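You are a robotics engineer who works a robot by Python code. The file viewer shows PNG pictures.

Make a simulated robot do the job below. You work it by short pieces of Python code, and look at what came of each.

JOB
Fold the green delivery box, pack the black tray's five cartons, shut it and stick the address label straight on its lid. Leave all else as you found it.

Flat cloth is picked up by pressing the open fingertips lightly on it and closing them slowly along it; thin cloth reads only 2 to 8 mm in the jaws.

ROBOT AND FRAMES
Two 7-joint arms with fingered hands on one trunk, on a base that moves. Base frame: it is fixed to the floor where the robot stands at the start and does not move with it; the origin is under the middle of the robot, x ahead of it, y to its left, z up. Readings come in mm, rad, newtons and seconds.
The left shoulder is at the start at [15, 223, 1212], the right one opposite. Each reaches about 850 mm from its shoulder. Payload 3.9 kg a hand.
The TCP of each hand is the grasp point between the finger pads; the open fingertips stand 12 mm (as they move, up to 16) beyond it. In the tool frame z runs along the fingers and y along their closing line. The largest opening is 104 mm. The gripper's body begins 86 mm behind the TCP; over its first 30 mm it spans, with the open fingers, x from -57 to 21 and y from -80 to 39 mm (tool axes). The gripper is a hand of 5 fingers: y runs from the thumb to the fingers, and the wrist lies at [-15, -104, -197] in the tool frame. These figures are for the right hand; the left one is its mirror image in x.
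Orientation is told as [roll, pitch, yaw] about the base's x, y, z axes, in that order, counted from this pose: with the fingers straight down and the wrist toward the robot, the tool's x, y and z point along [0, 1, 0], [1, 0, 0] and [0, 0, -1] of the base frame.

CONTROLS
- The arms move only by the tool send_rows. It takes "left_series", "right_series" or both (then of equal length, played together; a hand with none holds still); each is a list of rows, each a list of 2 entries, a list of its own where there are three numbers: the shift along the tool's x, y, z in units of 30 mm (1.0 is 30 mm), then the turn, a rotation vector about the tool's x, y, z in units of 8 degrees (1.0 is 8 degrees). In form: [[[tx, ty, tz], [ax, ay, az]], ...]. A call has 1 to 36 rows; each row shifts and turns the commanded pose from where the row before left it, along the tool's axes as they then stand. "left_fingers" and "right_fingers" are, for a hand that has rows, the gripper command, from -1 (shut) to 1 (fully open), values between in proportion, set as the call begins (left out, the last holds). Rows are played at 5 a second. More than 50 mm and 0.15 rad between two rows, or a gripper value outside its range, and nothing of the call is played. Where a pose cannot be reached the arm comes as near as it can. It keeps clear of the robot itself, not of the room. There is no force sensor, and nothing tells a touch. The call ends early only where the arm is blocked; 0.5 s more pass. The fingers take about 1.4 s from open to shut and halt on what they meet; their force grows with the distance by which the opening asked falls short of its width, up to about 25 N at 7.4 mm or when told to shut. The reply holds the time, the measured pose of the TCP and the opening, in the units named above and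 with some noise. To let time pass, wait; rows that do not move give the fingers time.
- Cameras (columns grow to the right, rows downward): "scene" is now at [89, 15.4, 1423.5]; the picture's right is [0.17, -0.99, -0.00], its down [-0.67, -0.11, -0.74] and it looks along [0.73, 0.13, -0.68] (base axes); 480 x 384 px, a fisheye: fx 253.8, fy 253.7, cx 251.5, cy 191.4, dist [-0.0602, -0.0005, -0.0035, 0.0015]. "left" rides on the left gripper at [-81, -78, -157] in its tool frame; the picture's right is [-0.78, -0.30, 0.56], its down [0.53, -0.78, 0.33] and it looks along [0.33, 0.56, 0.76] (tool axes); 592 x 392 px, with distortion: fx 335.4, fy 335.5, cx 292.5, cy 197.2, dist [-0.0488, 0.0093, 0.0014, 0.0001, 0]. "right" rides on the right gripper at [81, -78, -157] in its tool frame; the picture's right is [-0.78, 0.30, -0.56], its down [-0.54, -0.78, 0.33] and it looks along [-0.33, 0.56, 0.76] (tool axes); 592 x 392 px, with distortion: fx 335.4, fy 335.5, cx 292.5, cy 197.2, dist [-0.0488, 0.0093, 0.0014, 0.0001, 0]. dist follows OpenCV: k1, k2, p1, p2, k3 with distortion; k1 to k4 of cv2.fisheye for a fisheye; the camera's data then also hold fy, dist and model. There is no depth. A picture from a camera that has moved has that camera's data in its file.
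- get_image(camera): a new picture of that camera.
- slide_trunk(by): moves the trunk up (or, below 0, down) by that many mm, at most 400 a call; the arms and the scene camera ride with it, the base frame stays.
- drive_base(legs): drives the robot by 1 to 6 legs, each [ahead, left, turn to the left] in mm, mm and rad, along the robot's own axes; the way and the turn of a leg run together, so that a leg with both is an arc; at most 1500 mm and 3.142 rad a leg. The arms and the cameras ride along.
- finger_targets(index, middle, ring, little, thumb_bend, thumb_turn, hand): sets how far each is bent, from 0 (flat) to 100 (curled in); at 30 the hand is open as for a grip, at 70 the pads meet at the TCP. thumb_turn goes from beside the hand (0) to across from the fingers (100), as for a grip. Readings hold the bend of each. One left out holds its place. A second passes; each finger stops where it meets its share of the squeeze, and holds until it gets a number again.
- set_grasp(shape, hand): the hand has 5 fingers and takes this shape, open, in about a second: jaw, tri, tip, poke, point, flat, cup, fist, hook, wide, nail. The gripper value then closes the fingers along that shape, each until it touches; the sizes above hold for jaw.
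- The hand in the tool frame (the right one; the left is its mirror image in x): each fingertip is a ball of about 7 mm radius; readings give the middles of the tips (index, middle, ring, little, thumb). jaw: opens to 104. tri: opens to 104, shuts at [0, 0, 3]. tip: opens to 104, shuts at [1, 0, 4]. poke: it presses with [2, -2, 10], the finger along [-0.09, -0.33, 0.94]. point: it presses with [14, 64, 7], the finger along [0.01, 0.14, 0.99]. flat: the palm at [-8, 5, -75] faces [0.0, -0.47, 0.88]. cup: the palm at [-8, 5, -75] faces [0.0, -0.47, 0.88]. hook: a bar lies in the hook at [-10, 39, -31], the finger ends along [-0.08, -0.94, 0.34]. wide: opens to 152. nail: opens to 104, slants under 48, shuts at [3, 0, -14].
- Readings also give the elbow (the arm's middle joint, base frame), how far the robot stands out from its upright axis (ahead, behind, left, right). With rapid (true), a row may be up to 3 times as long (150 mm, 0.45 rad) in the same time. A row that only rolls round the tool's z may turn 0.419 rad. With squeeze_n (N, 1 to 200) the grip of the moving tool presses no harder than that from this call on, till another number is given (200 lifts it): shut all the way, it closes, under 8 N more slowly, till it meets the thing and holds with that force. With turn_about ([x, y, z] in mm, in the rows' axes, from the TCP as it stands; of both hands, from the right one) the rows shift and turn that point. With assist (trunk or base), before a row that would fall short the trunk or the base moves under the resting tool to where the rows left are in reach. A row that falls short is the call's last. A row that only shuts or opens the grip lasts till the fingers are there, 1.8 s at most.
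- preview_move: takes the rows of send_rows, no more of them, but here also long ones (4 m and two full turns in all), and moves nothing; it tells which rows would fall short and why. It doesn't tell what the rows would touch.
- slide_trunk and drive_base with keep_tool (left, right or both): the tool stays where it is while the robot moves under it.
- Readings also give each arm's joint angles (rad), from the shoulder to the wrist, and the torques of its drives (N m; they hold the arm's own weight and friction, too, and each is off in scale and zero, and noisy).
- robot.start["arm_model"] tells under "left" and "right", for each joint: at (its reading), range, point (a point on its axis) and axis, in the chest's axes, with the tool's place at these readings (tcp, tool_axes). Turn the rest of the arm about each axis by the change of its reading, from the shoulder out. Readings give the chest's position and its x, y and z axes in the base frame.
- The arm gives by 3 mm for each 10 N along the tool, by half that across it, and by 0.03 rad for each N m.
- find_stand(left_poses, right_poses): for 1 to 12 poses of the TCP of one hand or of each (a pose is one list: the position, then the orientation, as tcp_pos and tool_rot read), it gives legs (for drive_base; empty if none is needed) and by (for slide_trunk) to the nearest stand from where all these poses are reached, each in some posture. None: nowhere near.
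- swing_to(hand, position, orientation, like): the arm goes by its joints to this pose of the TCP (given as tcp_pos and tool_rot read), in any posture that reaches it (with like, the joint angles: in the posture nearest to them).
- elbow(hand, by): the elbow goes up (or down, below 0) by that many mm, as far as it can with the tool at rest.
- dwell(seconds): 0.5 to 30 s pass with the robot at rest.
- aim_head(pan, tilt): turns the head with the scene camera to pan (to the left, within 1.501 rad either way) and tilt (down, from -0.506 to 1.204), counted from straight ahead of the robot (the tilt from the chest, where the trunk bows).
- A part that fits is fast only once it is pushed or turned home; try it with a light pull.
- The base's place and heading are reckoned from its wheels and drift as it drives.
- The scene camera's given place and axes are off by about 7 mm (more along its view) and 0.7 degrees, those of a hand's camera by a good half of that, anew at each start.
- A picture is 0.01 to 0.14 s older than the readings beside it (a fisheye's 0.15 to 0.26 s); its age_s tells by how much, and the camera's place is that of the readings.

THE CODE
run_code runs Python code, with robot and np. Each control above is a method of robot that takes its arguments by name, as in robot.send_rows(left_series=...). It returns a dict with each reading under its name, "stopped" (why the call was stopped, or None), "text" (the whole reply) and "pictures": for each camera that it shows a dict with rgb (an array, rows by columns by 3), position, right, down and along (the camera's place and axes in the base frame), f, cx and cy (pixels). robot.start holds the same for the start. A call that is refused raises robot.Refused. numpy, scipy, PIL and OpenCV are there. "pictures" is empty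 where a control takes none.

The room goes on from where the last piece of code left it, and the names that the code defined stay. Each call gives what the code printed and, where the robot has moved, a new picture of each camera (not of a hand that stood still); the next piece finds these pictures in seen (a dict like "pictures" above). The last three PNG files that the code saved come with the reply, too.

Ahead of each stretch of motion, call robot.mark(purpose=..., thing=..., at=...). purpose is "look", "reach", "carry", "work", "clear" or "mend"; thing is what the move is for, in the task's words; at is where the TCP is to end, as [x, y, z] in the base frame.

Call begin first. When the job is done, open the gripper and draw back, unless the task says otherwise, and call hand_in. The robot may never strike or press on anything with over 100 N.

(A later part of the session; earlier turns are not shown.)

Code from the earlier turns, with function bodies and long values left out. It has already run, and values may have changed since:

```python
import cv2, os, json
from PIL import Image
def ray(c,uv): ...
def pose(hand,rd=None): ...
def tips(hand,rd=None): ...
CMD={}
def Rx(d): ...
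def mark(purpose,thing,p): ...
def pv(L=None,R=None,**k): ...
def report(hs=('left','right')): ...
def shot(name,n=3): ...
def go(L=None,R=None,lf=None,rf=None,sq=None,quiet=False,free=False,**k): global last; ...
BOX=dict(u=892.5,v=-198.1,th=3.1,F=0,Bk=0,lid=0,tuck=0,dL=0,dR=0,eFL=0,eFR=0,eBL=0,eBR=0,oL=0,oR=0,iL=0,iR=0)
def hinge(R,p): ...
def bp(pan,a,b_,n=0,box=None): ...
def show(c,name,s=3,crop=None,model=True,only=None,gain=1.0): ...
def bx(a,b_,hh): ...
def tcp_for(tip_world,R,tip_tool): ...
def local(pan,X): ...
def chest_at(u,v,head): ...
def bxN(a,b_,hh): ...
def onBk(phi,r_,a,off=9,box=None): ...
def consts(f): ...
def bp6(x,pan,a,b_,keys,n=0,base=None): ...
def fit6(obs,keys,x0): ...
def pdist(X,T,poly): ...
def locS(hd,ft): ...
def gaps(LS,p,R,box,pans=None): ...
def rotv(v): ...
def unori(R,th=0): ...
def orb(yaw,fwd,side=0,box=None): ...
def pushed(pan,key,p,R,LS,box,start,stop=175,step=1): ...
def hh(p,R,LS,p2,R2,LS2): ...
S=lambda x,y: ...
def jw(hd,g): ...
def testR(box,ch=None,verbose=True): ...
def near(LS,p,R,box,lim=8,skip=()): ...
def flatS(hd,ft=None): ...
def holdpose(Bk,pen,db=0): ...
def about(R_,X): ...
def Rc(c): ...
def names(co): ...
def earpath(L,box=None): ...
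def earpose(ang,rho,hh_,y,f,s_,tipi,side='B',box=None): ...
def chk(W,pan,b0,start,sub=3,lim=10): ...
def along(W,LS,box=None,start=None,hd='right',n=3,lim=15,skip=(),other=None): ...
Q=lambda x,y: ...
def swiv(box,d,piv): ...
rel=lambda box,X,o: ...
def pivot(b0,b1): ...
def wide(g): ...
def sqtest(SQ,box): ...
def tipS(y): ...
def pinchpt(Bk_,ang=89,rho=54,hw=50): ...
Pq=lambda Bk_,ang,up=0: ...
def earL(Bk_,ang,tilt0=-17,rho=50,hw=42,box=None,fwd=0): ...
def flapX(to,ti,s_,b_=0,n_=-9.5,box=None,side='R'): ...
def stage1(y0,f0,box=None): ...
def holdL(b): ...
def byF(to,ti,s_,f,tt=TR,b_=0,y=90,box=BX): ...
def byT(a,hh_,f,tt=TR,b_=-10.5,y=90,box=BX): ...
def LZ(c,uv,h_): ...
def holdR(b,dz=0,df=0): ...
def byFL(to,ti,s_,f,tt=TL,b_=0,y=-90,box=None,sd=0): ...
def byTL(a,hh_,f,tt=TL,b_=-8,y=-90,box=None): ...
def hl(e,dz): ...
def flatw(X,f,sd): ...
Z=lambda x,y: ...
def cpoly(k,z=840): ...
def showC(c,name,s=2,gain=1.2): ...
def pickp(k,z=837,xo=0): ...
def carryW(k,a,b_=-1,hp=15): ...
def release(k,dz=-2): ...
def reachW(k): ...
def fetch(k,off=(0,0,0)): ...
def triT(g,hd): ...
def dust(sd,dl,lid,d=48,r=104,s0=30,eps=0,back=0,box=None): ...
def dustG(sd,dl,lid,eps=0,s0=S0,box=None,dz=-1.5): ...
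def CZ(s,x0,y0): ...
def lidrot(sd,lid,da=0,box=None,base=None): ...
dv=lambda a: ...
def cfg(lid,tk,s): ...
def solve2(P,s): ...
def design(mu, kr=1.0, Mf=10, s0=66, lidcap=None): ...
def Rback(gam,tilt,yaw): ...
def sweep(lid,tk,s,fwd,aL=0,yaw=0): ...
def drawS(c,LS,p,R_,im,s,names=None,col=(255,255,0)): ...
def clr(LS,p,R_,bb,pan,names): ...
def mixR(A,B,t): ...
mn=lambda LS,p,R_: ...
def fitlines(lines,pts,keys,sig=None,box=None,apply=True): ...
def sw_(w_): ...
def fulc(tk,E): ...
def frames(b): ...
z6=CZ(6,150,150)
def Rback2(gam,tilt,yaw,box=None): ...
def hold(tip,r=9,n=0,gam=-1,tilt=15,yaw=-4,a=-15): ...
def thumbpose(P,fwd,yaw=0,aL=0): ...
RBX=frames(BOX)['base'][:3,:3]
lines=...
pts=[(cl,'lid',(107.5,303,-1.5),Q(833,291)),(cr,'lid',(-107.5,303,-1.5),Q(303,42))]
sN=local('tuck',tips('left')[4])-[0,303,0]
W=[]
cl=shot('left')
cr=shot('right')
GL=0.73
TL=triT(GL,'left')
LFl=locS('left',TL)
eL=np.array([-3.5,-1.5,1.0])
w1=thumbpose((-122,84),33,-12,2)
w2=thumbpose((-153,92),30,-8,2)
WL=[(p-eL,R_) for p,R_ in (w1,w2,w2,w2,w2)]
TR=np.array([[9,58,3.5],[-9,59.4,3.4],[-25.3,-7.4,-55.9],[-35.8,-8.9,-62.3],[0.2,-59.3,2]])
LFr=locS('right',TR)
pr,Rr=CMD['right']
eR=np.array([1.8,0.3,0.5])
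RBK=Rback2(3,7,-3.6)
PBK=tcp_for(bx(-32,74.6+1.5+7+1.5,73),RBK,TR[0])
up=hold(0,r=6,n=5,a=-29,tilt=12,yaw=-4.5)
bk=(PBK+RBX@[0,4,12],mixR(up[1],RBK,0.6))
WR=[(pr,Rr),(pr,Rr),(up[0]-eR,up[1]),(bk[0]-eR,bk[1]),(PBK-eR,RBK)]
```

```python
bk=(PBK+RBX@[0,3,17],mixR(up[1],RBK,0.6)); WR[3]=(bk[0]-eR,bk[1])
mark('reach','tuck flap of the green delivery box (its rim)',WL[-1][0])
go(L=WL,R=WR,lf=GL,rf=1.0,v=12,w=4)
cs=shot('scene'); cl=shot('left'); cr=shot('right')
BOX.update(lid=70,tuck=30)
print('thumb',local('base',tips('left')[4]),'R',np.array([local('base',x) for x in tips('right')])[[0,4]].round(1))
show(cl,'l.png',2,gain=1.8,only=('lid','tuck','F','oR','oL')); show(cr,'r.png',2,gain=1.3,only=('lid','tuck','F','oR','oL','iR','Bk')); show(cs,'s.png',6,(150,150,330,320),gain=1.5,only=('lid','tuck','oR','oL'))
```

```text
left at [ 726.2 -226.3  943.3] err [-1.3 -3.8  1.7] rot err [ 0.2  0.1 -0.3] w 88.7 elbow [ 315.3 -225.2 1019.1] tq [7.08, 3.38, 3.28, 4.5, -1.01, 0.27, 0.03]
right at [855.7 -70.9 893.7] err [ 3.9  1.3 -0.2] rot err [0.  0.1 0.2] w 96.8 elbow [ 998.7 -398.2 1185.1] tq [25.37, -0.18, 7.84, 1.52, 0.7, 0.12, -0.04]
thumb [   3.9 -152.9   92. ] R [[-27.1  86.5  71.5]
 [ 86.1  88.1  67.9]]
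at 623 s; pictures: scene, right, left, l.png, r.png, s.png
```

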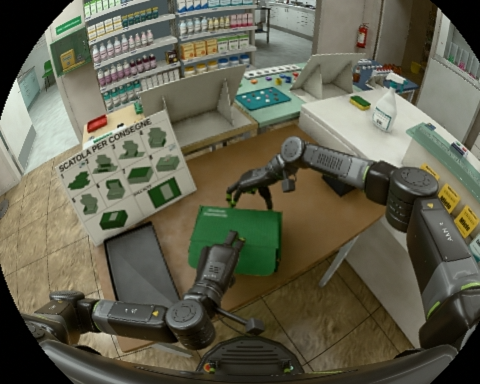

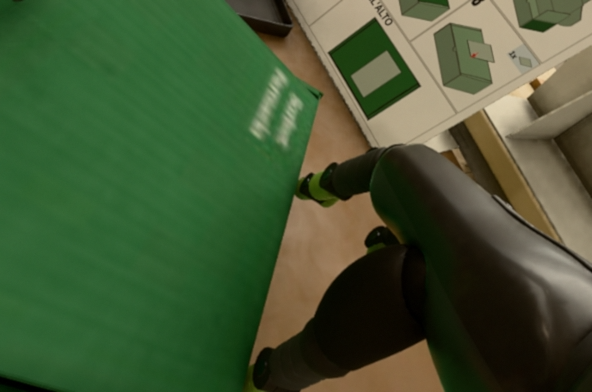

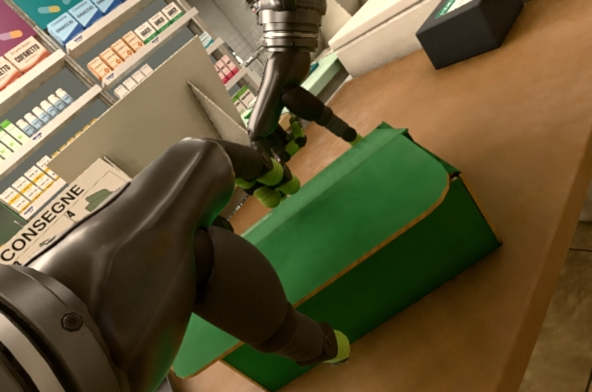

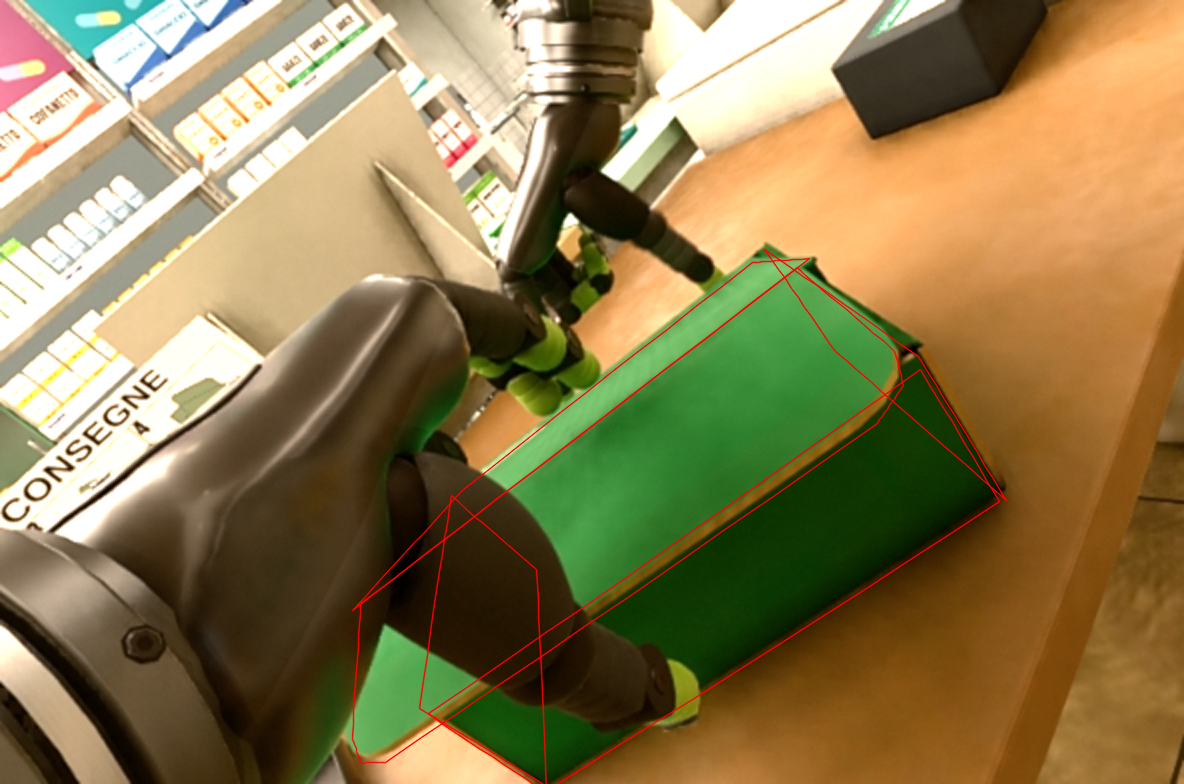

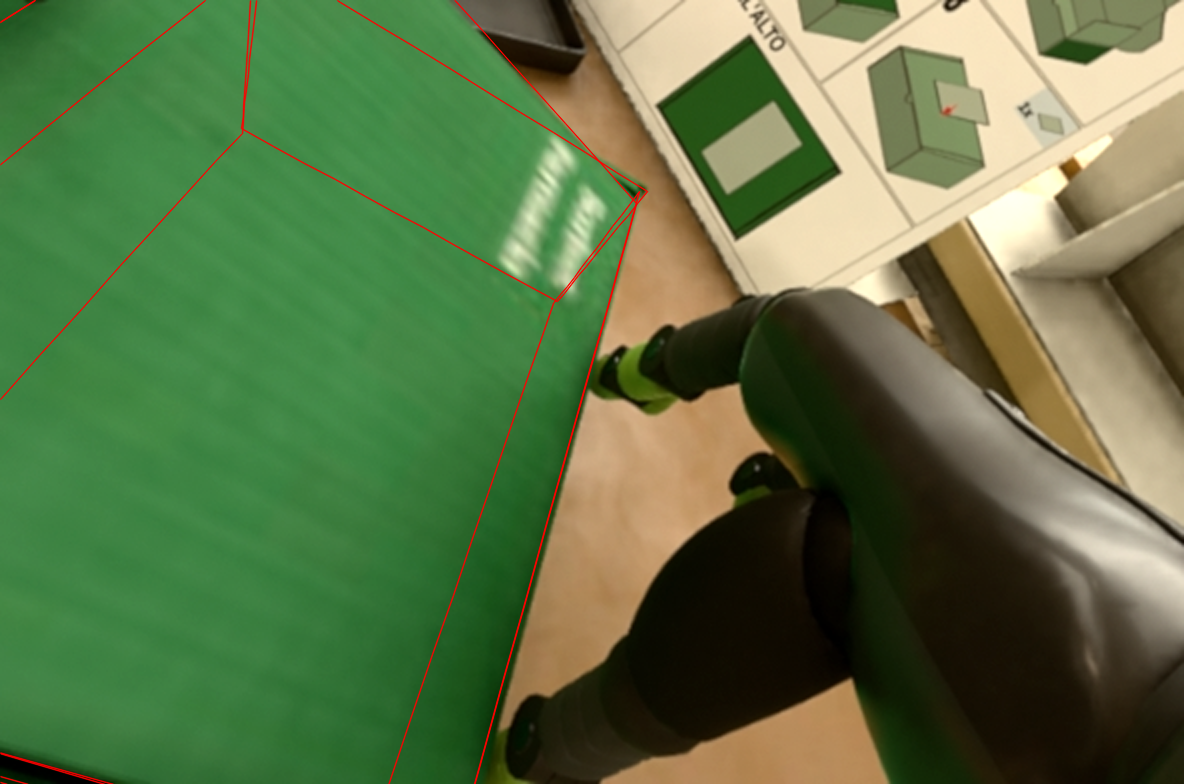

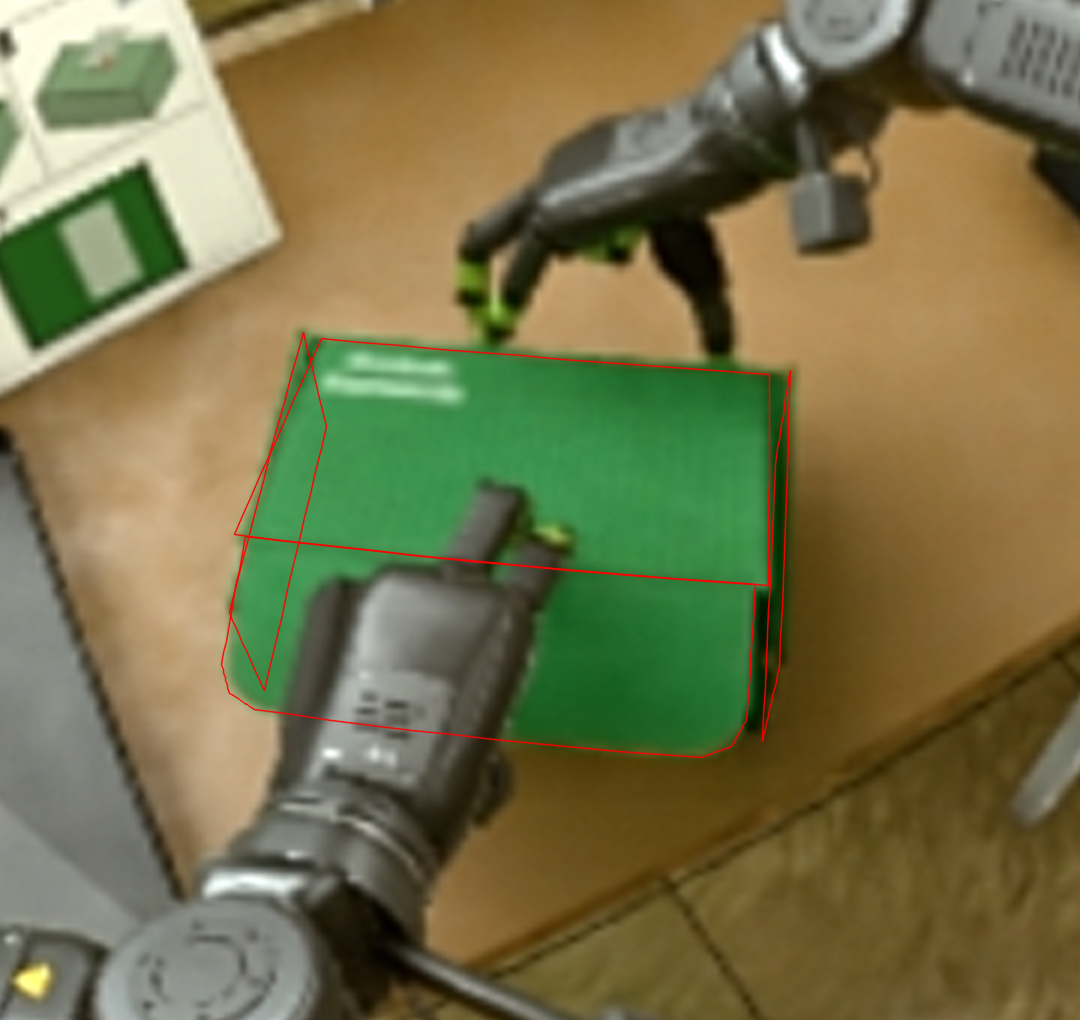

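```python
lines=[(cl,'lid',(-100,303,-1.5),(100,303,-1.5),[Q(600,410),Q(740,307)]),
(cl,'tuck',(-80,374,0),(80,374,0),[Q(620,594),Q(740,511),Q(850,427)]),
(cs,'tuck',(-80,374,0),(80,374,0),[z6(540,743),z6(680,755)]),
(cl,'base',(-110,-77.5,-1.5),(110,-77.5,-1.5),[Q(760,650),Q(900,558)]),
(cr,'lid',(-100,155,-1.5),(100,155,-1.5),[Q(622,250),Q(560,470),Q(503,690)])]
pts=[(cl,'lid',(107.5,303,-1.5),Q(816,258)),(cl,'oR',(198,77.4,-1.5),Q(766,244)),(cl,'oR',(198,-77.4,-1.5),Q(922,345)),(cl,'base',(118,-77.5,-1.5),Q(1006,487)),(cr,'oL',(-198,77.4,-1.5),Q(643,187)),
(cs,'oL',(-198,77.4,-1.5),z6(300,331)),(cs,'oR',(198,77.4,-1.5),z6(796,371)),(cl,'F',(-114.5,-152,0),Q(446,718))]
fitlines(lines,pts,['u','v','th','lid','tuck','Bk','F'],dict(Bk=3,F=3,th=2))
RBX=frames(BOX)['base'][:3,:3]
print('tip',local('base',bp('tuck',0,374)).round(1),'crease',local('base',bp('tuck',0,303)).round(1),'hinge',local('base',bp('lid',0,155)).round(1),'Ftop',local('base',bp('F',0,-152)).round(1))
print('thumb',local('base',tips('left')[4]),'R',np.array([local('base',x) for x in tips('right')])[[0,4]].round(1))
tl=(tips('left')-pose('left')[0])@pose('left')[1]; print(tl.round(1)[[0,1,4]]); LSn=locS('left',tl); print(near(LSn,*pose('left'),BOX,25))
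print(LSn[0][LSn[2]=='Td'].round(1))
im=cv2.resize(np.clip(cl['rgb']*2.0,0,255).astype(np.uint8),None,fx=4,fy=4,interpolation=cv2.INTER_CUBIC)
im=drawS(cl,(LSn[0][::2],LSn[1][::2],LSn[2][::2]),*pose('left'),im,4,names=('Tp','Td','Ttip'))
Image.fromarray(im[4*200:4*392,4*170:4*420]).save('l.png')
```

```text
{'u': 782.8, 'v': -129.5, 'th': -34.2, 'lid': 68.0, 'tuck': 25.9, 'Bk': 93.3, 'F': 84.6} res [-3.2 -0.6  0.   0.9 -0.9 -0.2  0.2 -2.6 -2.3 -1.4  0.8  0.7 -0.1 -4.4 -1.6 -1.  -1.  -3.   2.4  1.6  3.7 -0.3  0.1 -0.4 -0.2 -1.6 -6.4 -0.4]
tip [   0.  -139.2  117.3] crease [  0.  -68.7 126.3] hinge [ 0.  71.5 78.9] Ftop [  0.  -83.1  75.7]
thumb [  -0.3 -155.1   92. ] R [[-27.5  84.9  71.5]
 [ 85.7  84.7  67.9]]
[[ -8.5  51.5   4.2]
 [  8.8  51.6   4.5]
 [  0.9 -52.7   3.4]]
{'lid': (9.4, 'Itip'), 'tuck': (9.4, 'Itip')}
[[ -1.2 -39.  -47. ]
 [ -1.  -40.2 -42.5]
 [ -0.8 -41.5 -38. ]
 [ -0.6 -42.7 -33.5]
 [ -0.5 -43.9 -29.1]
 [ -0.3 -45.1 -24.6]
 [ -0.1 -46.3 -20.1]
 [  0.1 -47.5 -15.6]
 [  0.3 -48.7 -11.1]
 [  0.5 -50.   -6.7]]
at 623 s; pictures: l.png
```

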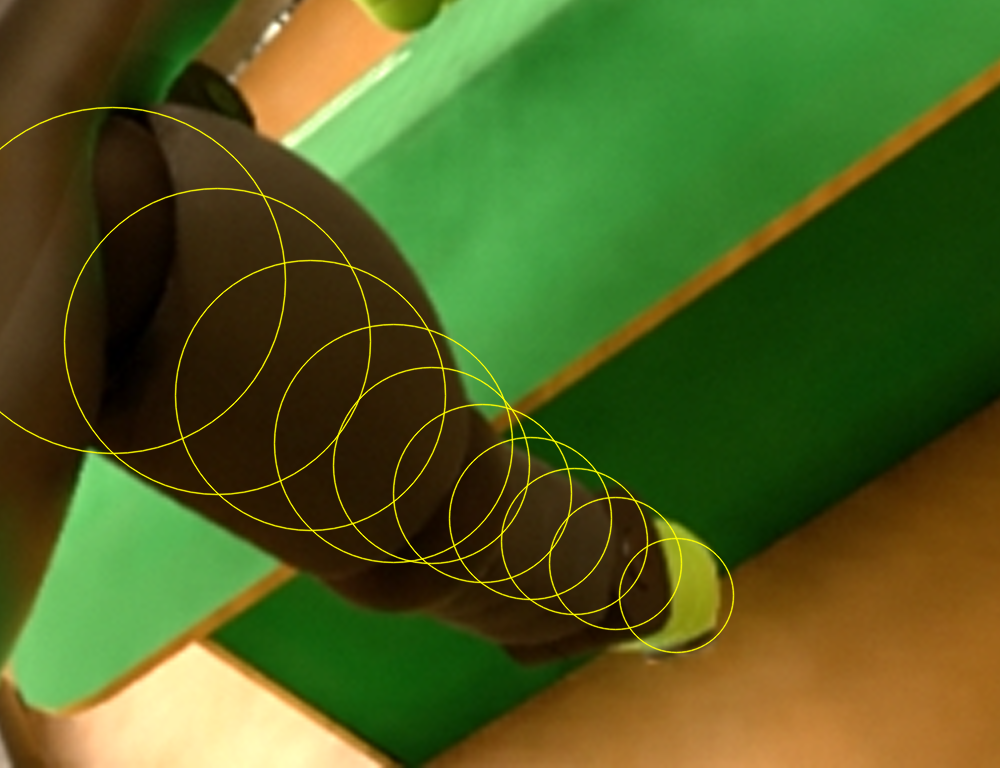

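```python
TL=tl.copy(); LFl=locS('left',TL)
BOX.update(lid=BOX['lid']+BOX['Bk']-89.8,Bk=89.8); HB=np.array([76+79*np.cos(np.radians(BOX['Bk'])),79*np.sin(np.radians(BOX['Bk']))])
def edgepose(A,tk,fw,ell=11,off=8.0,yaw=-4,aL=-2):
    T_=cfg(A-BOX['Bk'],tk,0)[2]; f_=fw-5; P=T_-off*dv(f_)-ell*dv(90+f_); return thumbpose(P,fw,yaw,aL),P,T_
eL=np.array([-3.0,-2.5,1.3]); W=[]; 
w0=thumbpose((-148,103),29,-5,-1); W.append((w0[0]-eL,w0[1]))
for A,tk,fw in [(160.5,28,29),(157,45,29),(154,60,29),(151,75,29)]:
    (p,R_),P,T_=edgepose(A,tk,fw); W.append((p-eL,R_)); print(A,tk,'thumb',P.round(),'tip',T_.round(),near(LFl,p,R_,dict(BOX,lid=A-BOX['Bk'],tuck=tk),25),hh(p,R_,LFl,*pose('right'),LFr))
for A,tk,fw in [(148.5,88,29),(147,97,29)]:
    (p,R_),P,T_=edgepose(A,tk,fw); print(A,tk,'thumb',P.round(),'tip',T_.round(),near(LFl,p,R_,dict(BOX,lid=A-BOX['Bk'],tuck=tk),25),hh(p,R_,LFl,*pose('right'),LFr))
print(pv(L=W))
mark('work','tuck flap of the green delivery box',W[-1][0])
go(L=W,v=7,w=3)
cs=shot('scene'); cl=shot('left'); cr=shot('right')
BOX.update(lid=151-BOX['Bk'],tuck=75)
print('thumb',local('base',tips('left')[4]),'R',np.array([local('base',x) for x in tips('right')])[[0,4]].round(1))
show(cl,'l.png',2,gain=1.8,only=('lid','tuck','F','oR','oL')); show(cr,'r.png',2,gain=1.3,only=('lid','tuck','F','oR','oL','iR','Bk')); show(cs,'s.png',6,(150,150,330,320),gain=1.5,only=('lid','tuck','oR','oL','F'))
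```

```text
160.5 28 thumb [-136.  105.] tip [-133.  118.] {'lid': (22.6, 'Itip'), 'tuck': (-2.6, 'Td')} (109, 'Ip', 'cam')
157 45 thumb [-129.   97.] tip [-126.  110.] {'lid': (9.9, 'Itip'), 'tuck': (-2.6, 'Td')} (107, 'Mtip', 'palm')
154 60 thumb [-118.   91.] tip [-116.  104.] {'lid': (2.0, 'Itip'), 'tuck': (-2.6, 'Td')} (97, 'Mtip', 'palm')
151 75 thumb [-105.   86.] tip [-102.  100.] {'F': (16.4, 'Ttip'), 'lid': (-1.9, 'Itip'), 'tuck': (-2.6, 'Td')} (85, 'Mtip', 'Ip')
148.5 88 thumb [-92.  84.] tip [-89.  97.] {'F': (3.7, 'Ttip'), 'lid': (-7.7, 'Rd'), 'tuck': (-7.7, 'Rd')} (72, 'Mtip', 'Ip')
147 97 thumb [-82.  82.] tip [-79.  96.] {'F': (-1.4, 'Ttip'), 'lid': (-8.6, 'Ld'), 'tuck': (-8.0, 'Ld')} (62, 'Mtip', 'Ip')
4 rows: ['every row is in reach']
every row is in reach
left fingertips at the last pose, as now bent (base frame): [[797.0, 81.0, 958.0], [781.0, 88.0, 958.0], [736.0, 19.0, 981.0], [723.0, 20.0, 987.0], [753.0, -1.0, 908.0]]
left at [ 751.1 -181.2  938.1] err [-2.  -2.6  2.5] rot err [-0.   0.3 -0.5] w 89.6 elbow [ 338.1 -216.9 1016.1] tq [9.63, 3.04, 5.16, 3.18, -1.4, 0.36, 0.15]
thumb [  -0.4 -106.1   87.2] R [[-32.4  88.5  73.8]
 [ 85.5  88.5  67.9]]
at 625 s; pictures: scene, right, left, l.png, r.png, s.png
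```

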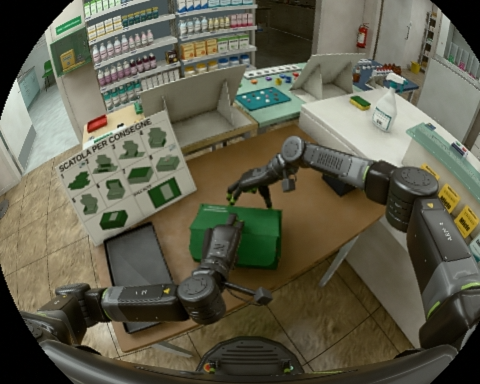

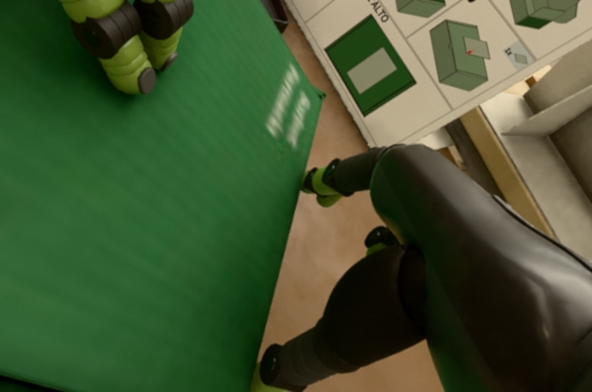

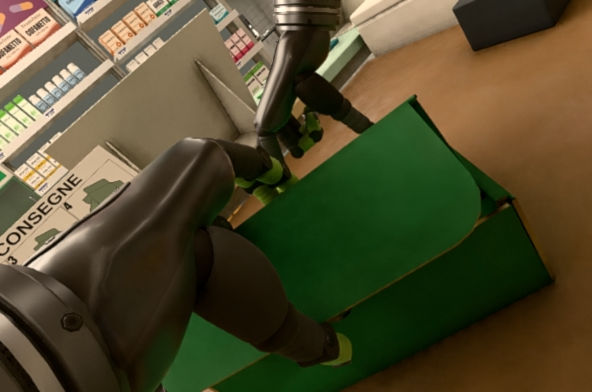

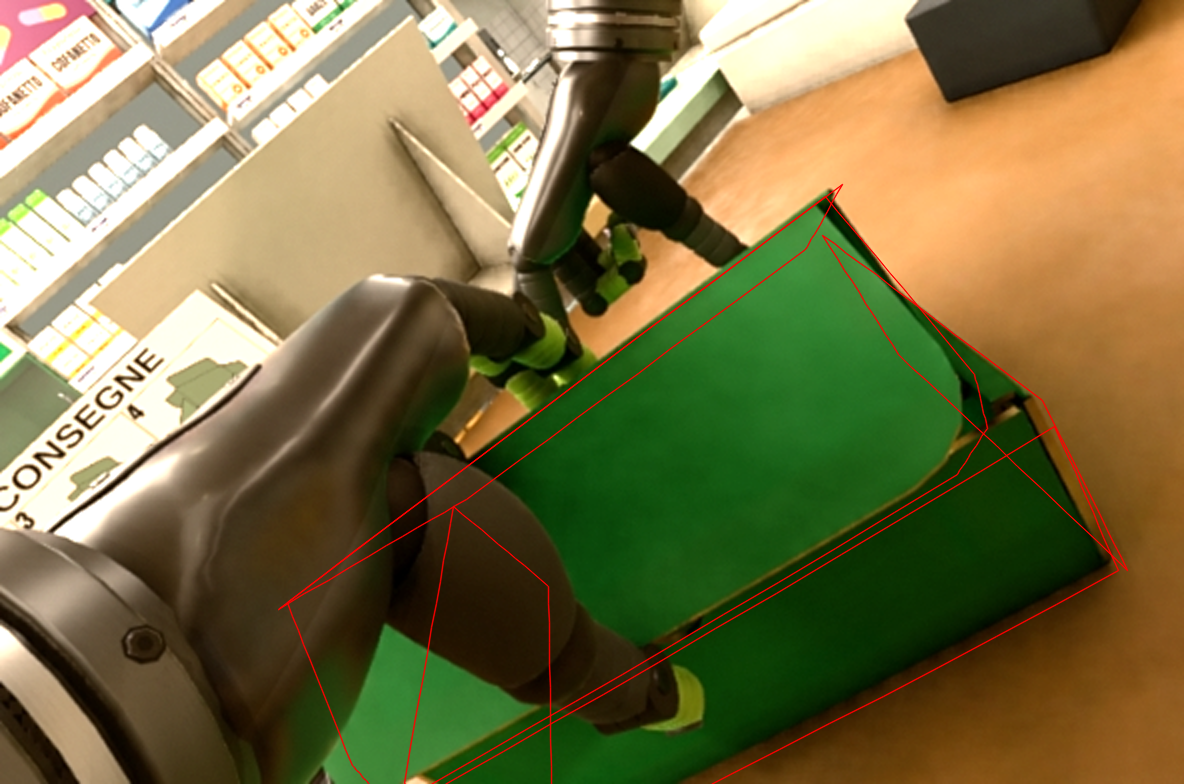

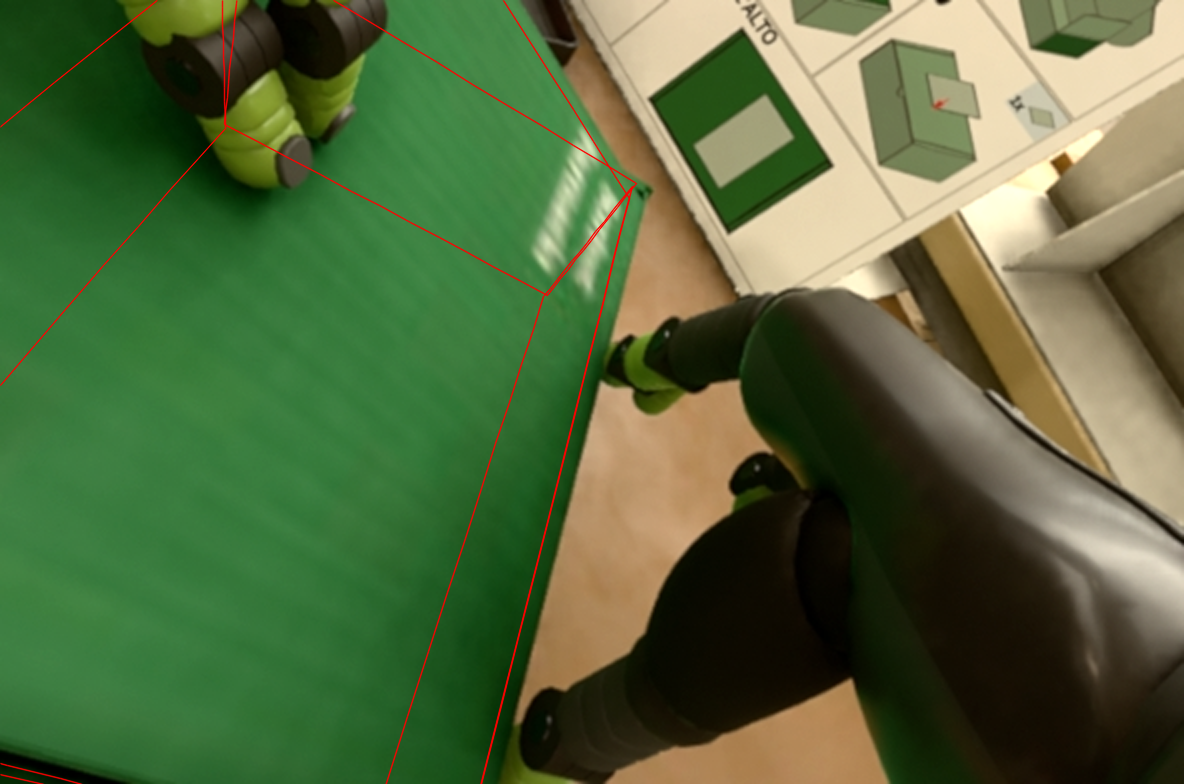

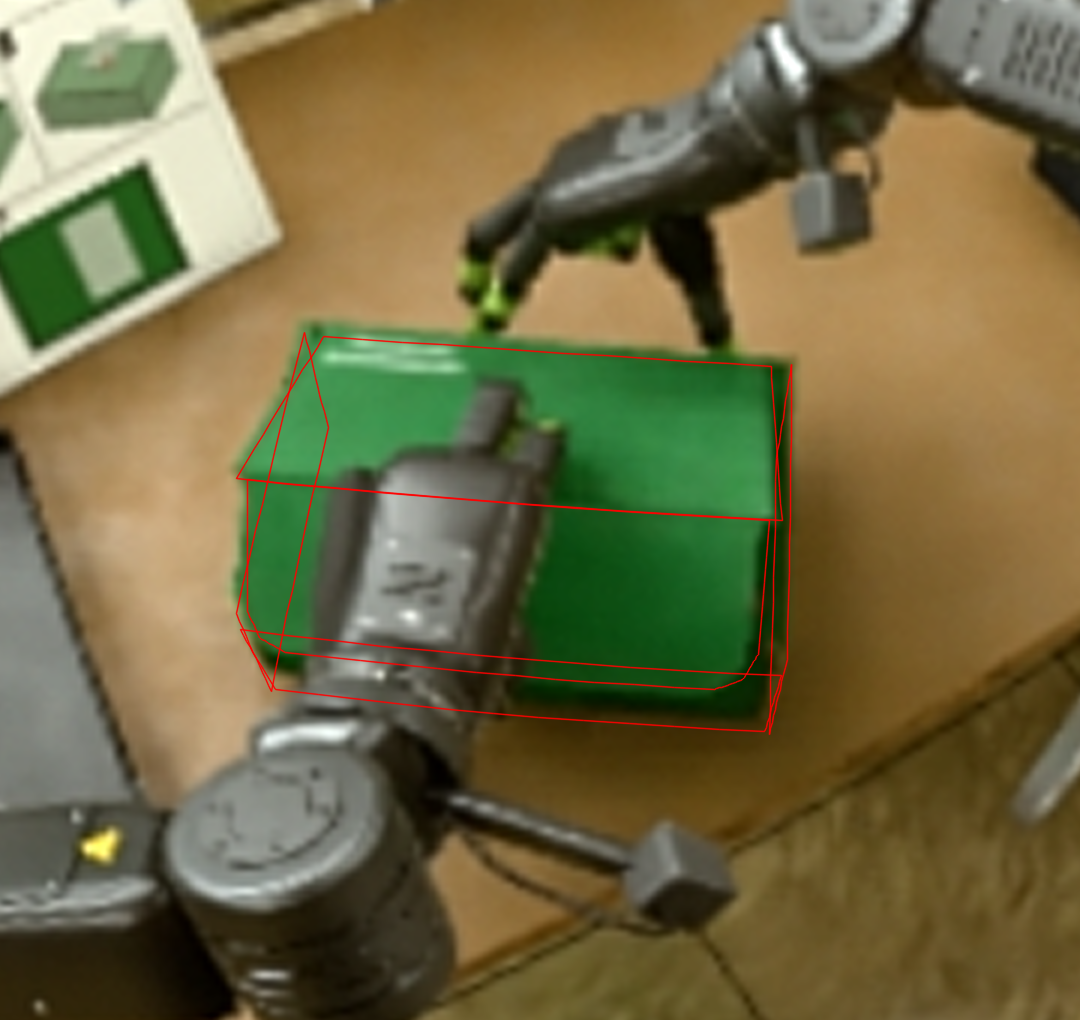

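```python
_fr=frames
def frames(b):
    T=_fr(b); r_=b.get('rear',0)
    if r_:
        M=T['base']@hinge(Rx(-r_),(0,77.5,-1.5))@np.linalg.inv(T['base']); T={k:M@v_ for k,v_ in T.items()}
    return T
BOX['rear']=1
show(cl,'l.png',4,(300,70,592,392),model=False,gain=2.6)
lines=[(cl,'lid',(-100,303,-1.5),(100,303,-1.5),[Q(490,445),Q(640,334),Q(780,230)]),
(cl,'tuck',(-80,374,-0.5),(80,374,-0.5),[Q(480,738),Q(720,604),Q(860,518)]),
(cs,'lid',(-100,303,-1.5),(100,303,-1.5),[z6(280,474),z6(600,503),z6(740,513)]),
(cl,'base',(-110,-77.5,-1.5),(110,-77.5,-1.5),[Q(700,773),Q(900,672),Q(1060,588)]),
(cs,'base',(-110,-77.5,-1.5),(110,-77.5,-1.5),[z6(560,703),z6(740,717)]),
(cr,'lid',(-100,155,-1.5),(100,155,-1.5),[Q(632,255),Q(575,475),Q(522,690)])]
pts=[(cl,'lid',(107.5,303,-1.5),Q(831,189)),(cl,'oR',(198,-77.4,-1.5),Q(1033,397)),(cl,'base',(118,-77.5,-1.5),Q(1112,560)),(cr,'oL',(-198,77.4,-1.5),Q(653,189)),
(cs,'oL',(-198,77.4,-1.5),z6(303,320)),(cs,'oR',(198,77.4,-1.5),z6(797,360)),(cl,'F',(114.5,-152,0),Q(1019,410)),(cs,'lid',(-107.5,303,-1.5),z6(237,470))]
fitlines(lines,pts,['u','v','th','lid','tuck','Bk','F','rear'],dict(Bk=3,F=3,th=2))
BF=dict(BOX,rear=0); Ti=np.linalg.inv(frames(BF)['base']); LB=lambda X:(Ti@np.r_[X,1])[:3].round(1)
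print('tip',LB(bp('tuck',0,374)),'crease',LB(bp('tuck',0,303)),'hinge',LB(bp('lid',0,155)),'Ftop',LB(bp('F',0,-152)))
print('thumb',LB(tips('left')[4]),'fingers',LB(tips('left')[0]),LB(tips('left')[1]),'R',LB(tips('right')[0]),LB(tips('right')[4]))
tl=(tips('left')-pose('left')[0])@pose('left')[1]; print(tl.round(1)); LSn=locS('left',tl); print(clr(LSn,*pose('left'),BOX,'lid',('Itip','Mtip','Rtip','Rd','Ltip','Ld')),clr(LSn,*pose('left'),BOX,'tuck',('Ttip','Td','Tp','Rtip','Rd','Ltip','Ld')))
show(cl,'l2.png',2,gain=1.8,only=('lid','tuck','F','oR','oL'))
```

```text
{'u': 787.6, 'v': -120.6, 'th': -34.7, 'lid': 57.8, 'tuck': 87.9, 'Bk': 92.2, 'F': 91.0, 'rear': -1.9} res [-0.2  0.3  0.6 -1.   1.  -0.1 -0.1 -0.   0.  -1.  -0.7 -0.6 -0.8 -0.6 -0.9  0.6  0.7  2.6 -1.2 -1.5 -0.2 -0.   1.   1.9 -0.6  0.1 -0.7 -0.5 -1.5 -0.3  0.9
 -0.6 -0.1]
tip [  0.  -95.9  87.1] crease [  0.  -60.2 148.5] hinge [ 0.  70.3 78.7] Ftop [  0.  -77.2  70.9]
thumb [   1.6 -116.1   87.2] fingers [ 17.  -23.2 138. ] [ -0.7 -21.7 138.6] R [-32.   78.2  73.8] [85.9 79.2 67.9]
[[ -9.   52.7   4. ]
 [  8.7  53.2   3.6]
 [ 25.2  -7.  -55.3]
 [ 36.9  -7.5 -62.7]
 [ -0.4 -53.9   3.3]]
{'Itip': -0.3, 'Mtip': 0.9, 'Rtip': 34.7, 'Rd': 2.8, 'Ltip': 39.9, 'Ld': 7.0} {'Ttip': 11.2, 'Td': 15.3, 'Tp': 39.9, 'Rtip': 33.6, 'Rd': 2.8, 'Ltip': 39.5, 'Ld': 7.0}
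at 625 s; pictures: l.png, l2.png
```

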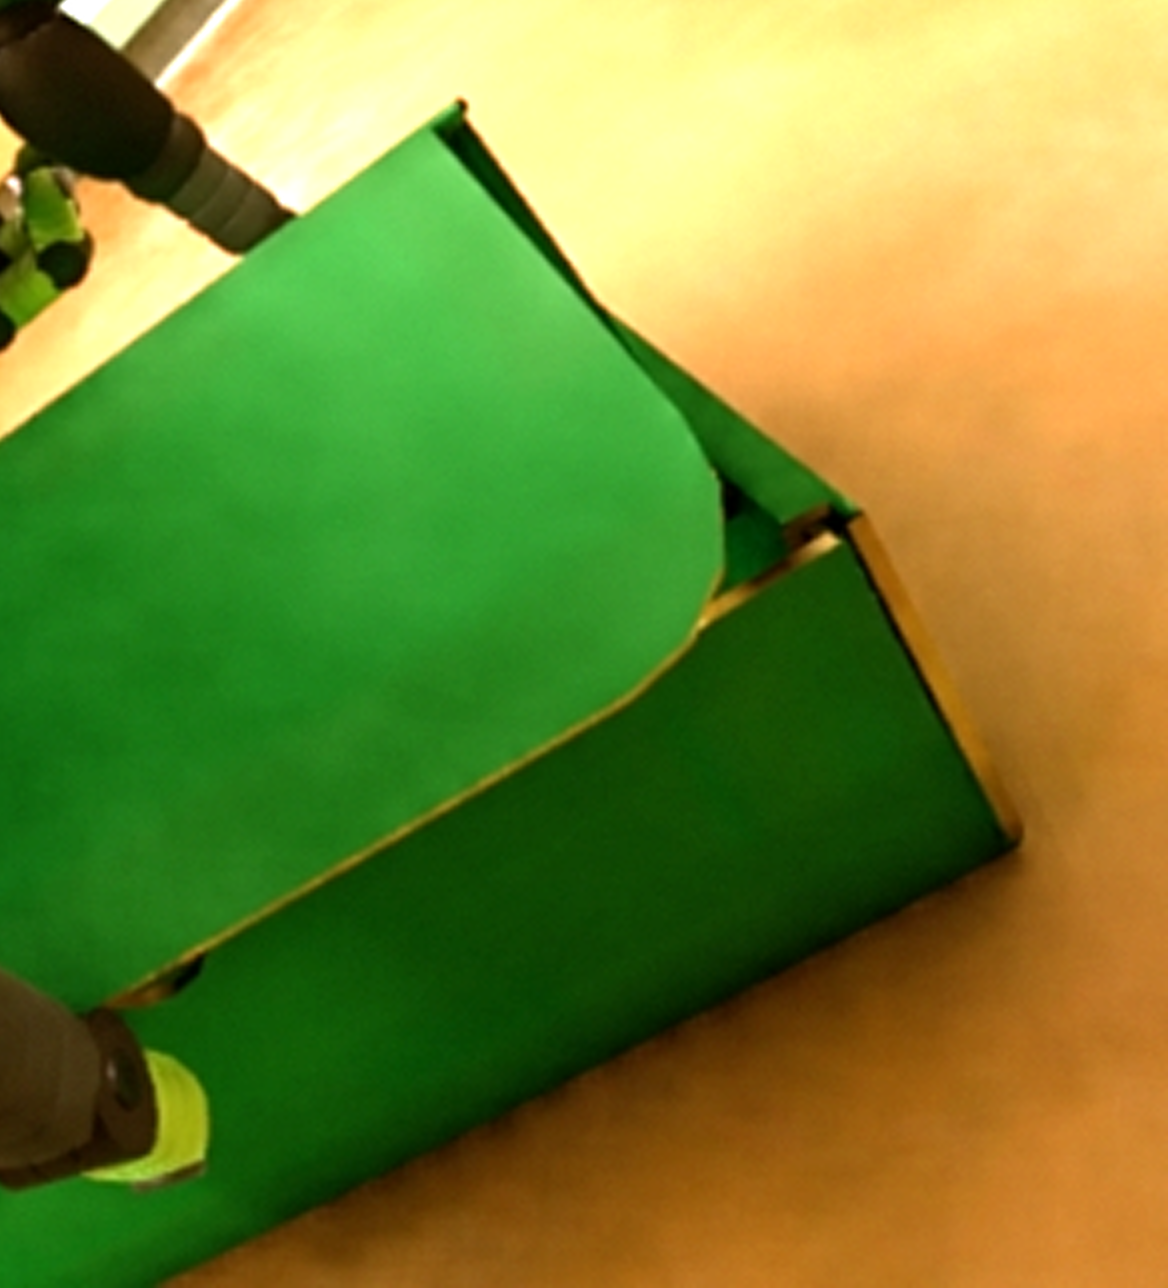

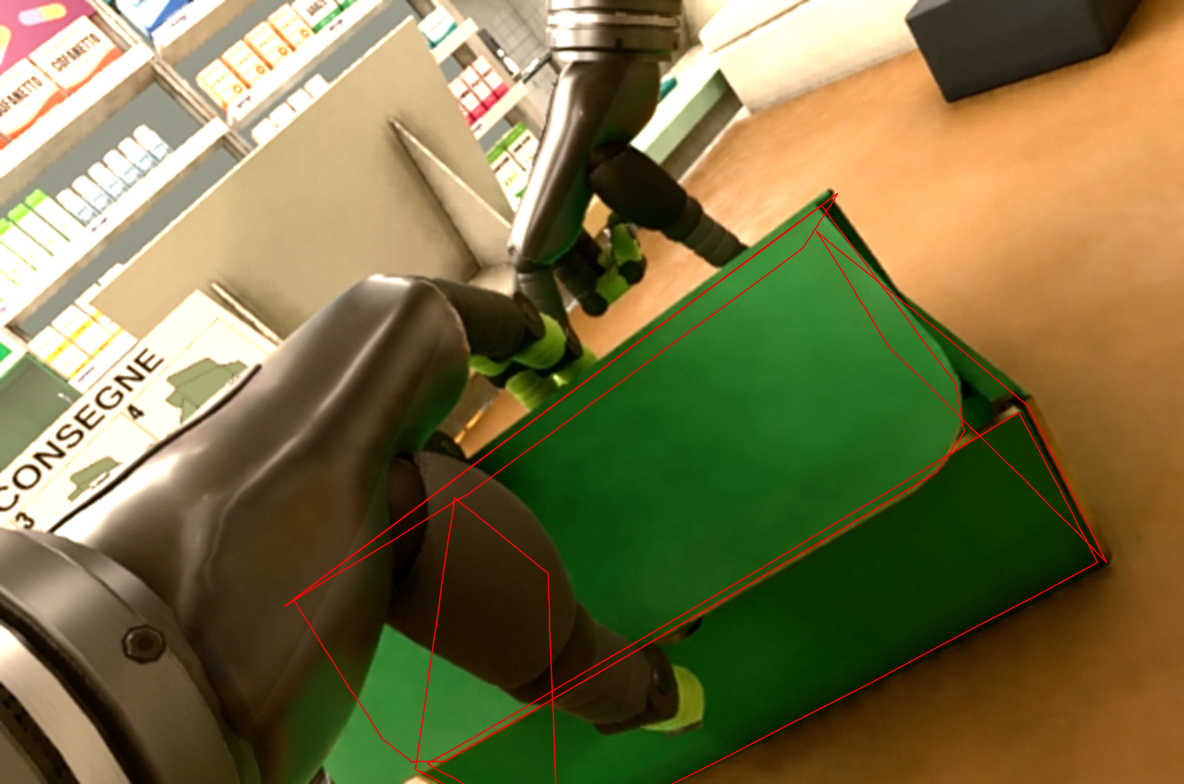

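```python
for rr in (0,1.5):
    BOX.update(rear=rr,tuck=70)
    fitlines(lines,pts,['u','v','th','lid','tuck','Bk','F'],dict(Bk=3,F=3,th=2,tuck=3))
    BF=dict(BOX,rear=0); Ti=np.linalg.inv(frames(BF)['base'])
    print('tip',LB(bp('tuck',0,374)),'crease',LB(bp('tuck',0,303)),'hinge',LB(bp('lid',0,155)),'Ftop',LB(bp('F',0,-152)))
    print('thumb',LB(tips('left')[4]),'fingers',LB(tips('left')[0]),'R',LB(tips('right')[0]),LB(tips('right')[4]))
    print(clr(LSn,*pose('left'),BOX,'lid',('Itip','Mtip','Rtip','Rd','Ltip','Ld')),clr(LSn,*pose('left'),BOX,'tuck',('Ttip','Td','Tp','Rtip','Rd','Ltip','Ld')))
    if rr==0: B00=dict(BOX)
BOX.update(B00)
show(cs,'s.png',8,(170,190,300,290),gain=2.2,model=False)
show(cl,'l2.png',2,gain=1.8,only=('lid','tuck','F','oR','oL'))
```

```text
{'u': 785.2, 'v': -123.5, 'th': -35.1, 'lid': 60.5, 'tuck': 59.3, 'Bk': 91.3, 'F': 89.2} res [ 0.7  1.   1.  -1.   0.2 -1.3  0.3  0.1 -0.  -1.2 -1.6 -1.9 -1.4 -1.4  0.1  0.8  0.1  1.4 -0.8 -4.1 -3.9  1.7  2.5  1.7 -0.5  0.1 -0.7 -0.4 -0.9 -0.  -0.1
 -0.8 -0.6]
tip [   0.  -117.   112.2] crease [ -0.  -56.2 148.9] hinge [ 0.  74.2 79. ] Ftop [ -0. -77.  76.]
thumb [   2.7 -112.3   87.2] fingers [ 17.4 -19.4 138. ] R [-32.3  81.7  73.8] [85.6 83.6 67.9]
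{'Itip': -0.7, 'Mtip': 0.5, 'Rtip': 35.0, 'Rd': 2.3, 'Ltip': 40.1, 'Ld': 7.0} {'Ttip': 16.5, 'Td': -8.9, 'Tp': 12.5, 'Rtip': 23.6, 'Rd': 2.3, 'Ltip': 30.7, 'Ld': 6.9}
{'u': 783.2, 'v': -125.9, 'th': -35.4, 'lid': 62.7, 'tuck': 59.4, 'Bk': 90.6, 'F': 87.5} res [ 0.9  1.   0.8 -0.5  0.2 -1.7  0.6  0.  -0.2 -1.4 -2.2 -2.9 -1.8 -2.   0.7  0.8 -0.5  0.8 -0.  -6.3 -7.1  3.   3.5  1.4 -0.5  0.2 -0.6 -0.4 -0.5  0.5 -0.7
 -1.  -0.8]
tip [   0.  -113.9  112.3] crease [  0.  -53.1 149. ] hinge [ 0.  77.3 79. ] Ftop [  0.  -77.2  80. ]
thumb [   3.5 -109.3   87.2] fingers [ 17.7 -16.2 138. ] R [-32.5  84.6  73.8] [85.4 87.1 67.9]
{'Itip': -0.8, 'Mtip': 0.4, 'Rtip': 35.1, 'Rd': 2.2, 'Ltip': 40.3, 'Ld': 7.1} {'Ttip': 16.5, 'Td': -8.8, 'Tp': 12.5, 'Rtip': 23.6, 'Rd': 2.2, 'Ltip': 30.7, 'Ld': 6.9}
at 625 s; pictures: s.png, l2.png
```

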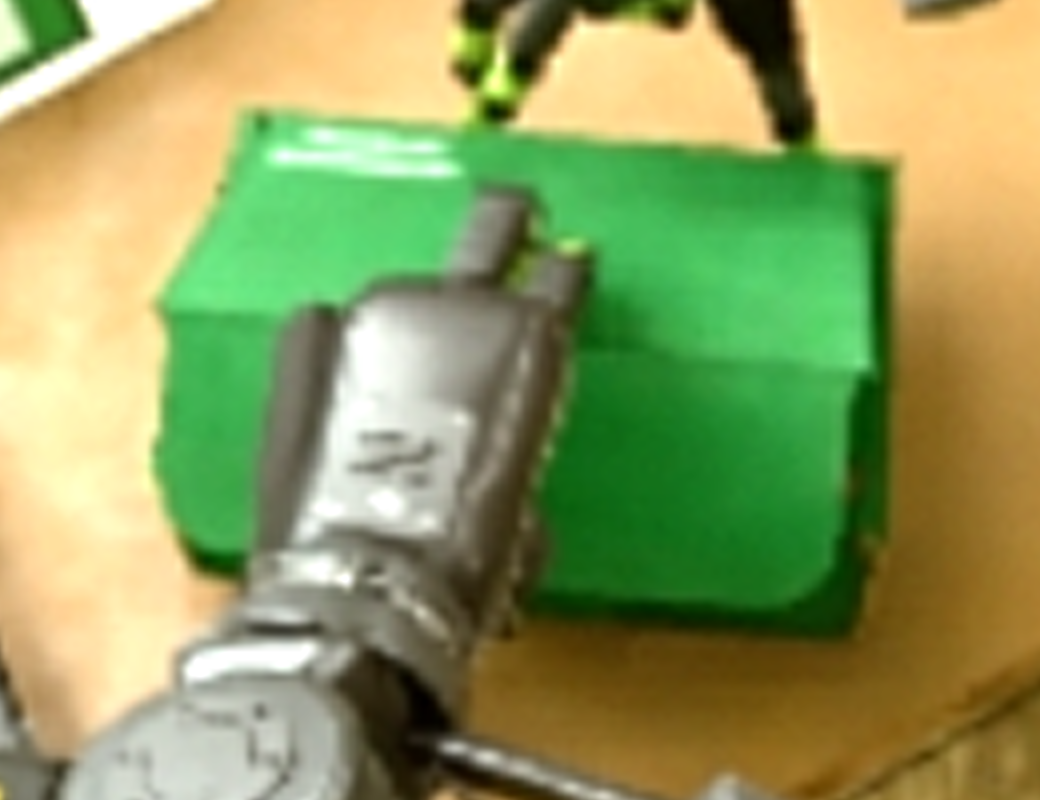

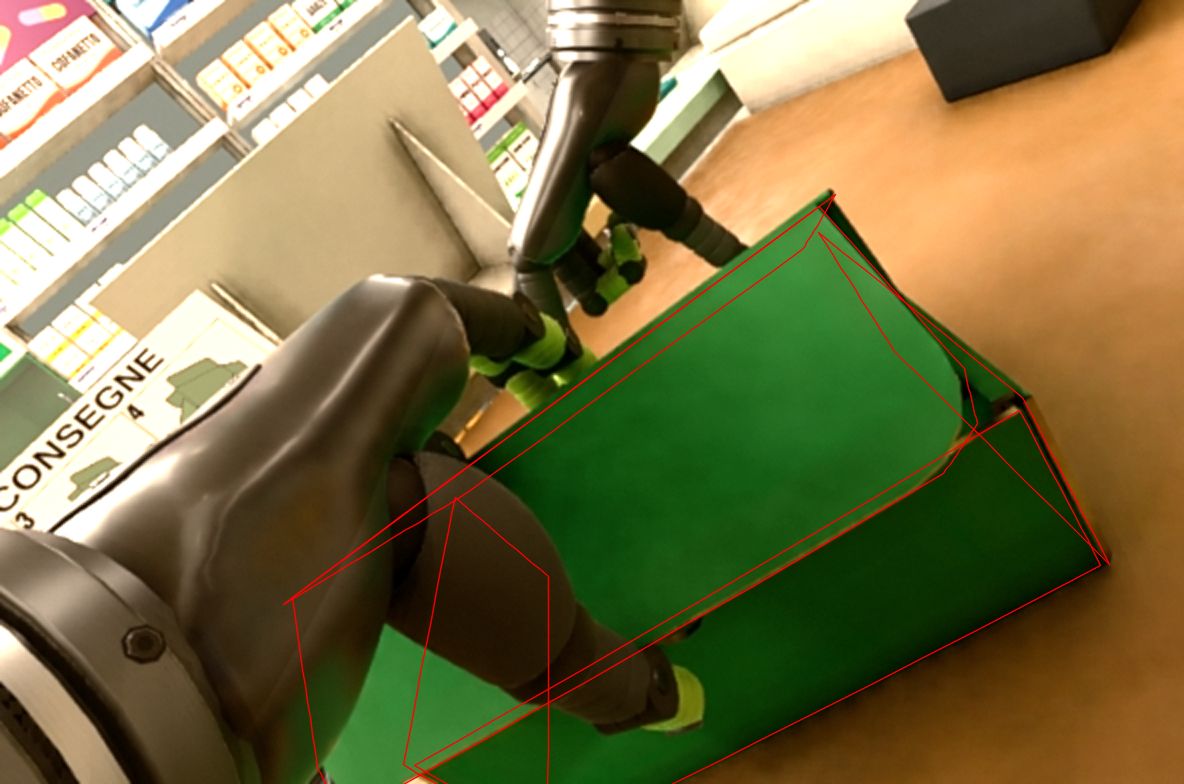

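```python
def triline(obs,box=None):
    T=frames(dict(box or BOX,rear=0,tip=0))['base']; A=[];y=[]
    for c,uvs in obs:
        o=(np.linalg.inv(T)@np.r_[c['position'],1])[:3]
        for uv in uvs:
            d=T[:3,:3].T@np.ravel(ray(c,uv)); n=np.array([-d[2],d[1]]); n/=np.linalg.norm(n); A.append(n); y.append(n@o[1:])
    A=np.array(A); y=np.array(y); x=np.linalg.lstsq(A,y,rcond=None)[0]; return x.round(1),(A@x-y).round(1)
z8=CZ(8,170,190); z4=CZ(4,300,70)
tipT=triline([(cs,[z8(545,594),z8(750,606)]),(cl,[z4(200,953),z4(400,833),z4(600,713)])]); print('tuck rim',tipT)
cre=triline([(cs,[z8(220,312),z8(620,352),z8(830,370)]),(cl,[Q(490,445),Q(640,334),Q(780,230)])]); print('crease',cre, 'len',np.linalg.norm(tipT[0]-cre[0]),'dir',np.degrees(np.arctan2(*(tipT[0]-cre[0])[::-1]))%360)
print('base front',triline([(cs,[z8(560,617),z8(820,636)]),(cl,[Q(700,773),Q(900,672),Q(1060,588)])]))
# front wall rim, assuming h=76
o=local('base',cl['position'])
for uv in (z4(720,612),z4(830,543),z4(195,962)):
    d=frames(BOX)['base'][:3,:3].T@np.ravel(ray(cl,uv)); print([ (o+d*(hh_-o[2])/d[2]).round(1).tolist() for hh_ in (75,77)])
```

```text
tuck rim (array([-117.9,  113.4]), array([ 0.8, -0.8,  0.3, -0. , -0.2]))
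crease (array([-56.7, 150.2]), array([-0.5, -0. ,  0.5, -0.1,  0.1,  0. ])) len 71.41204380214866 dir 211.01879568854733
base front (array([-68.8, -12.4]), array([ 0.4, -0.4,  0.2,  0. , -0.2]))
[[97.2, -76.1, 75.0], [96.9, -78.1, 77.0]]
[[113.7, -75.7, 75.0], [113.2, -77.7, 77.0]]
[[7.9, -82.6, 75.0], [8.8, -84.5, 77.0]]
at 625 s; pictures: none, as the robot has not moved
```

```python
BOX.update(rear=0,tuck=59.5); RBX=frames(BOX)['base'][:3,:3]
pl,Rl=CMD['left']
W=[(pl+RBX@[0,-28,3],Rl),(pl+RBX@[0,-50,24],Rl)]
print(pv(L=W))
mark('reach','tuck flap of the green delivery box (grip anew, fingers stretched)',W[-1][0])
go(L=W,v=14,w=4)
last=robot.set_grasp(shape='jaw',hand='left')
cs=shot('scene'); cl=shot('left'); cr=shot('right')
BOX.update(tuck=40,lid=BOX['lid']+2)
tl=(tips('left')-pose('left')[0])@pose('left')[1]; print(tl.round(1))
print('thumb',local('base',tips('left')[4]),'R',np.array([local('base',x) for x in tips('right')])[[0,4]].round(1))
show(cl,'l.png',2,gain=1.8,only=('lid','tuck','F','oR','oL')); show(cr,'r.png',2,gain=1.3,only=('lid','tuck','F','oR','oL','iR','Bk')); show(cs,'s.png',8,(170,190,300,290),gain=2.0,only=('lid','tuck','oR','oL','F'))
```

```text
3 rows: ['every row is in reach']
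every row is in reach
left fingertips at the last pose, as now bent (base frame): [[781.0, 35.0, 983.0], [765.0, 41.0, 983.0], [720.0, -28.0, 1005.0], [707.0, -27.0, 1011.0], [738.0, -49.0, 932.0]]
left at [ 721.1 -222.6  961.6] err [-3.2 -3.1  2. ] rot err [ 0.   0.4 -0.3] w 88.9 elbow [ 333.7 -228.7 1008.2] tq [7.26, 1.72, 3.11, 4.15, -0.94, 0.38, 0.02]
[[ -6.2  59.4   3. ]
 [ 11.1  59.    3.8]
 [ 27.8  51.2   1.2]
 [ 44.4  47.8 -14.7]
 [  0.3 -59.2   1.7]]
thumb [   1.2 -168.7  109.5] R [[-31.9  78.4  74.7]
 [ 86.3  78.7  69.2]]
at 628 s; pictures: scene, left, l.png, r.png, s.png
```

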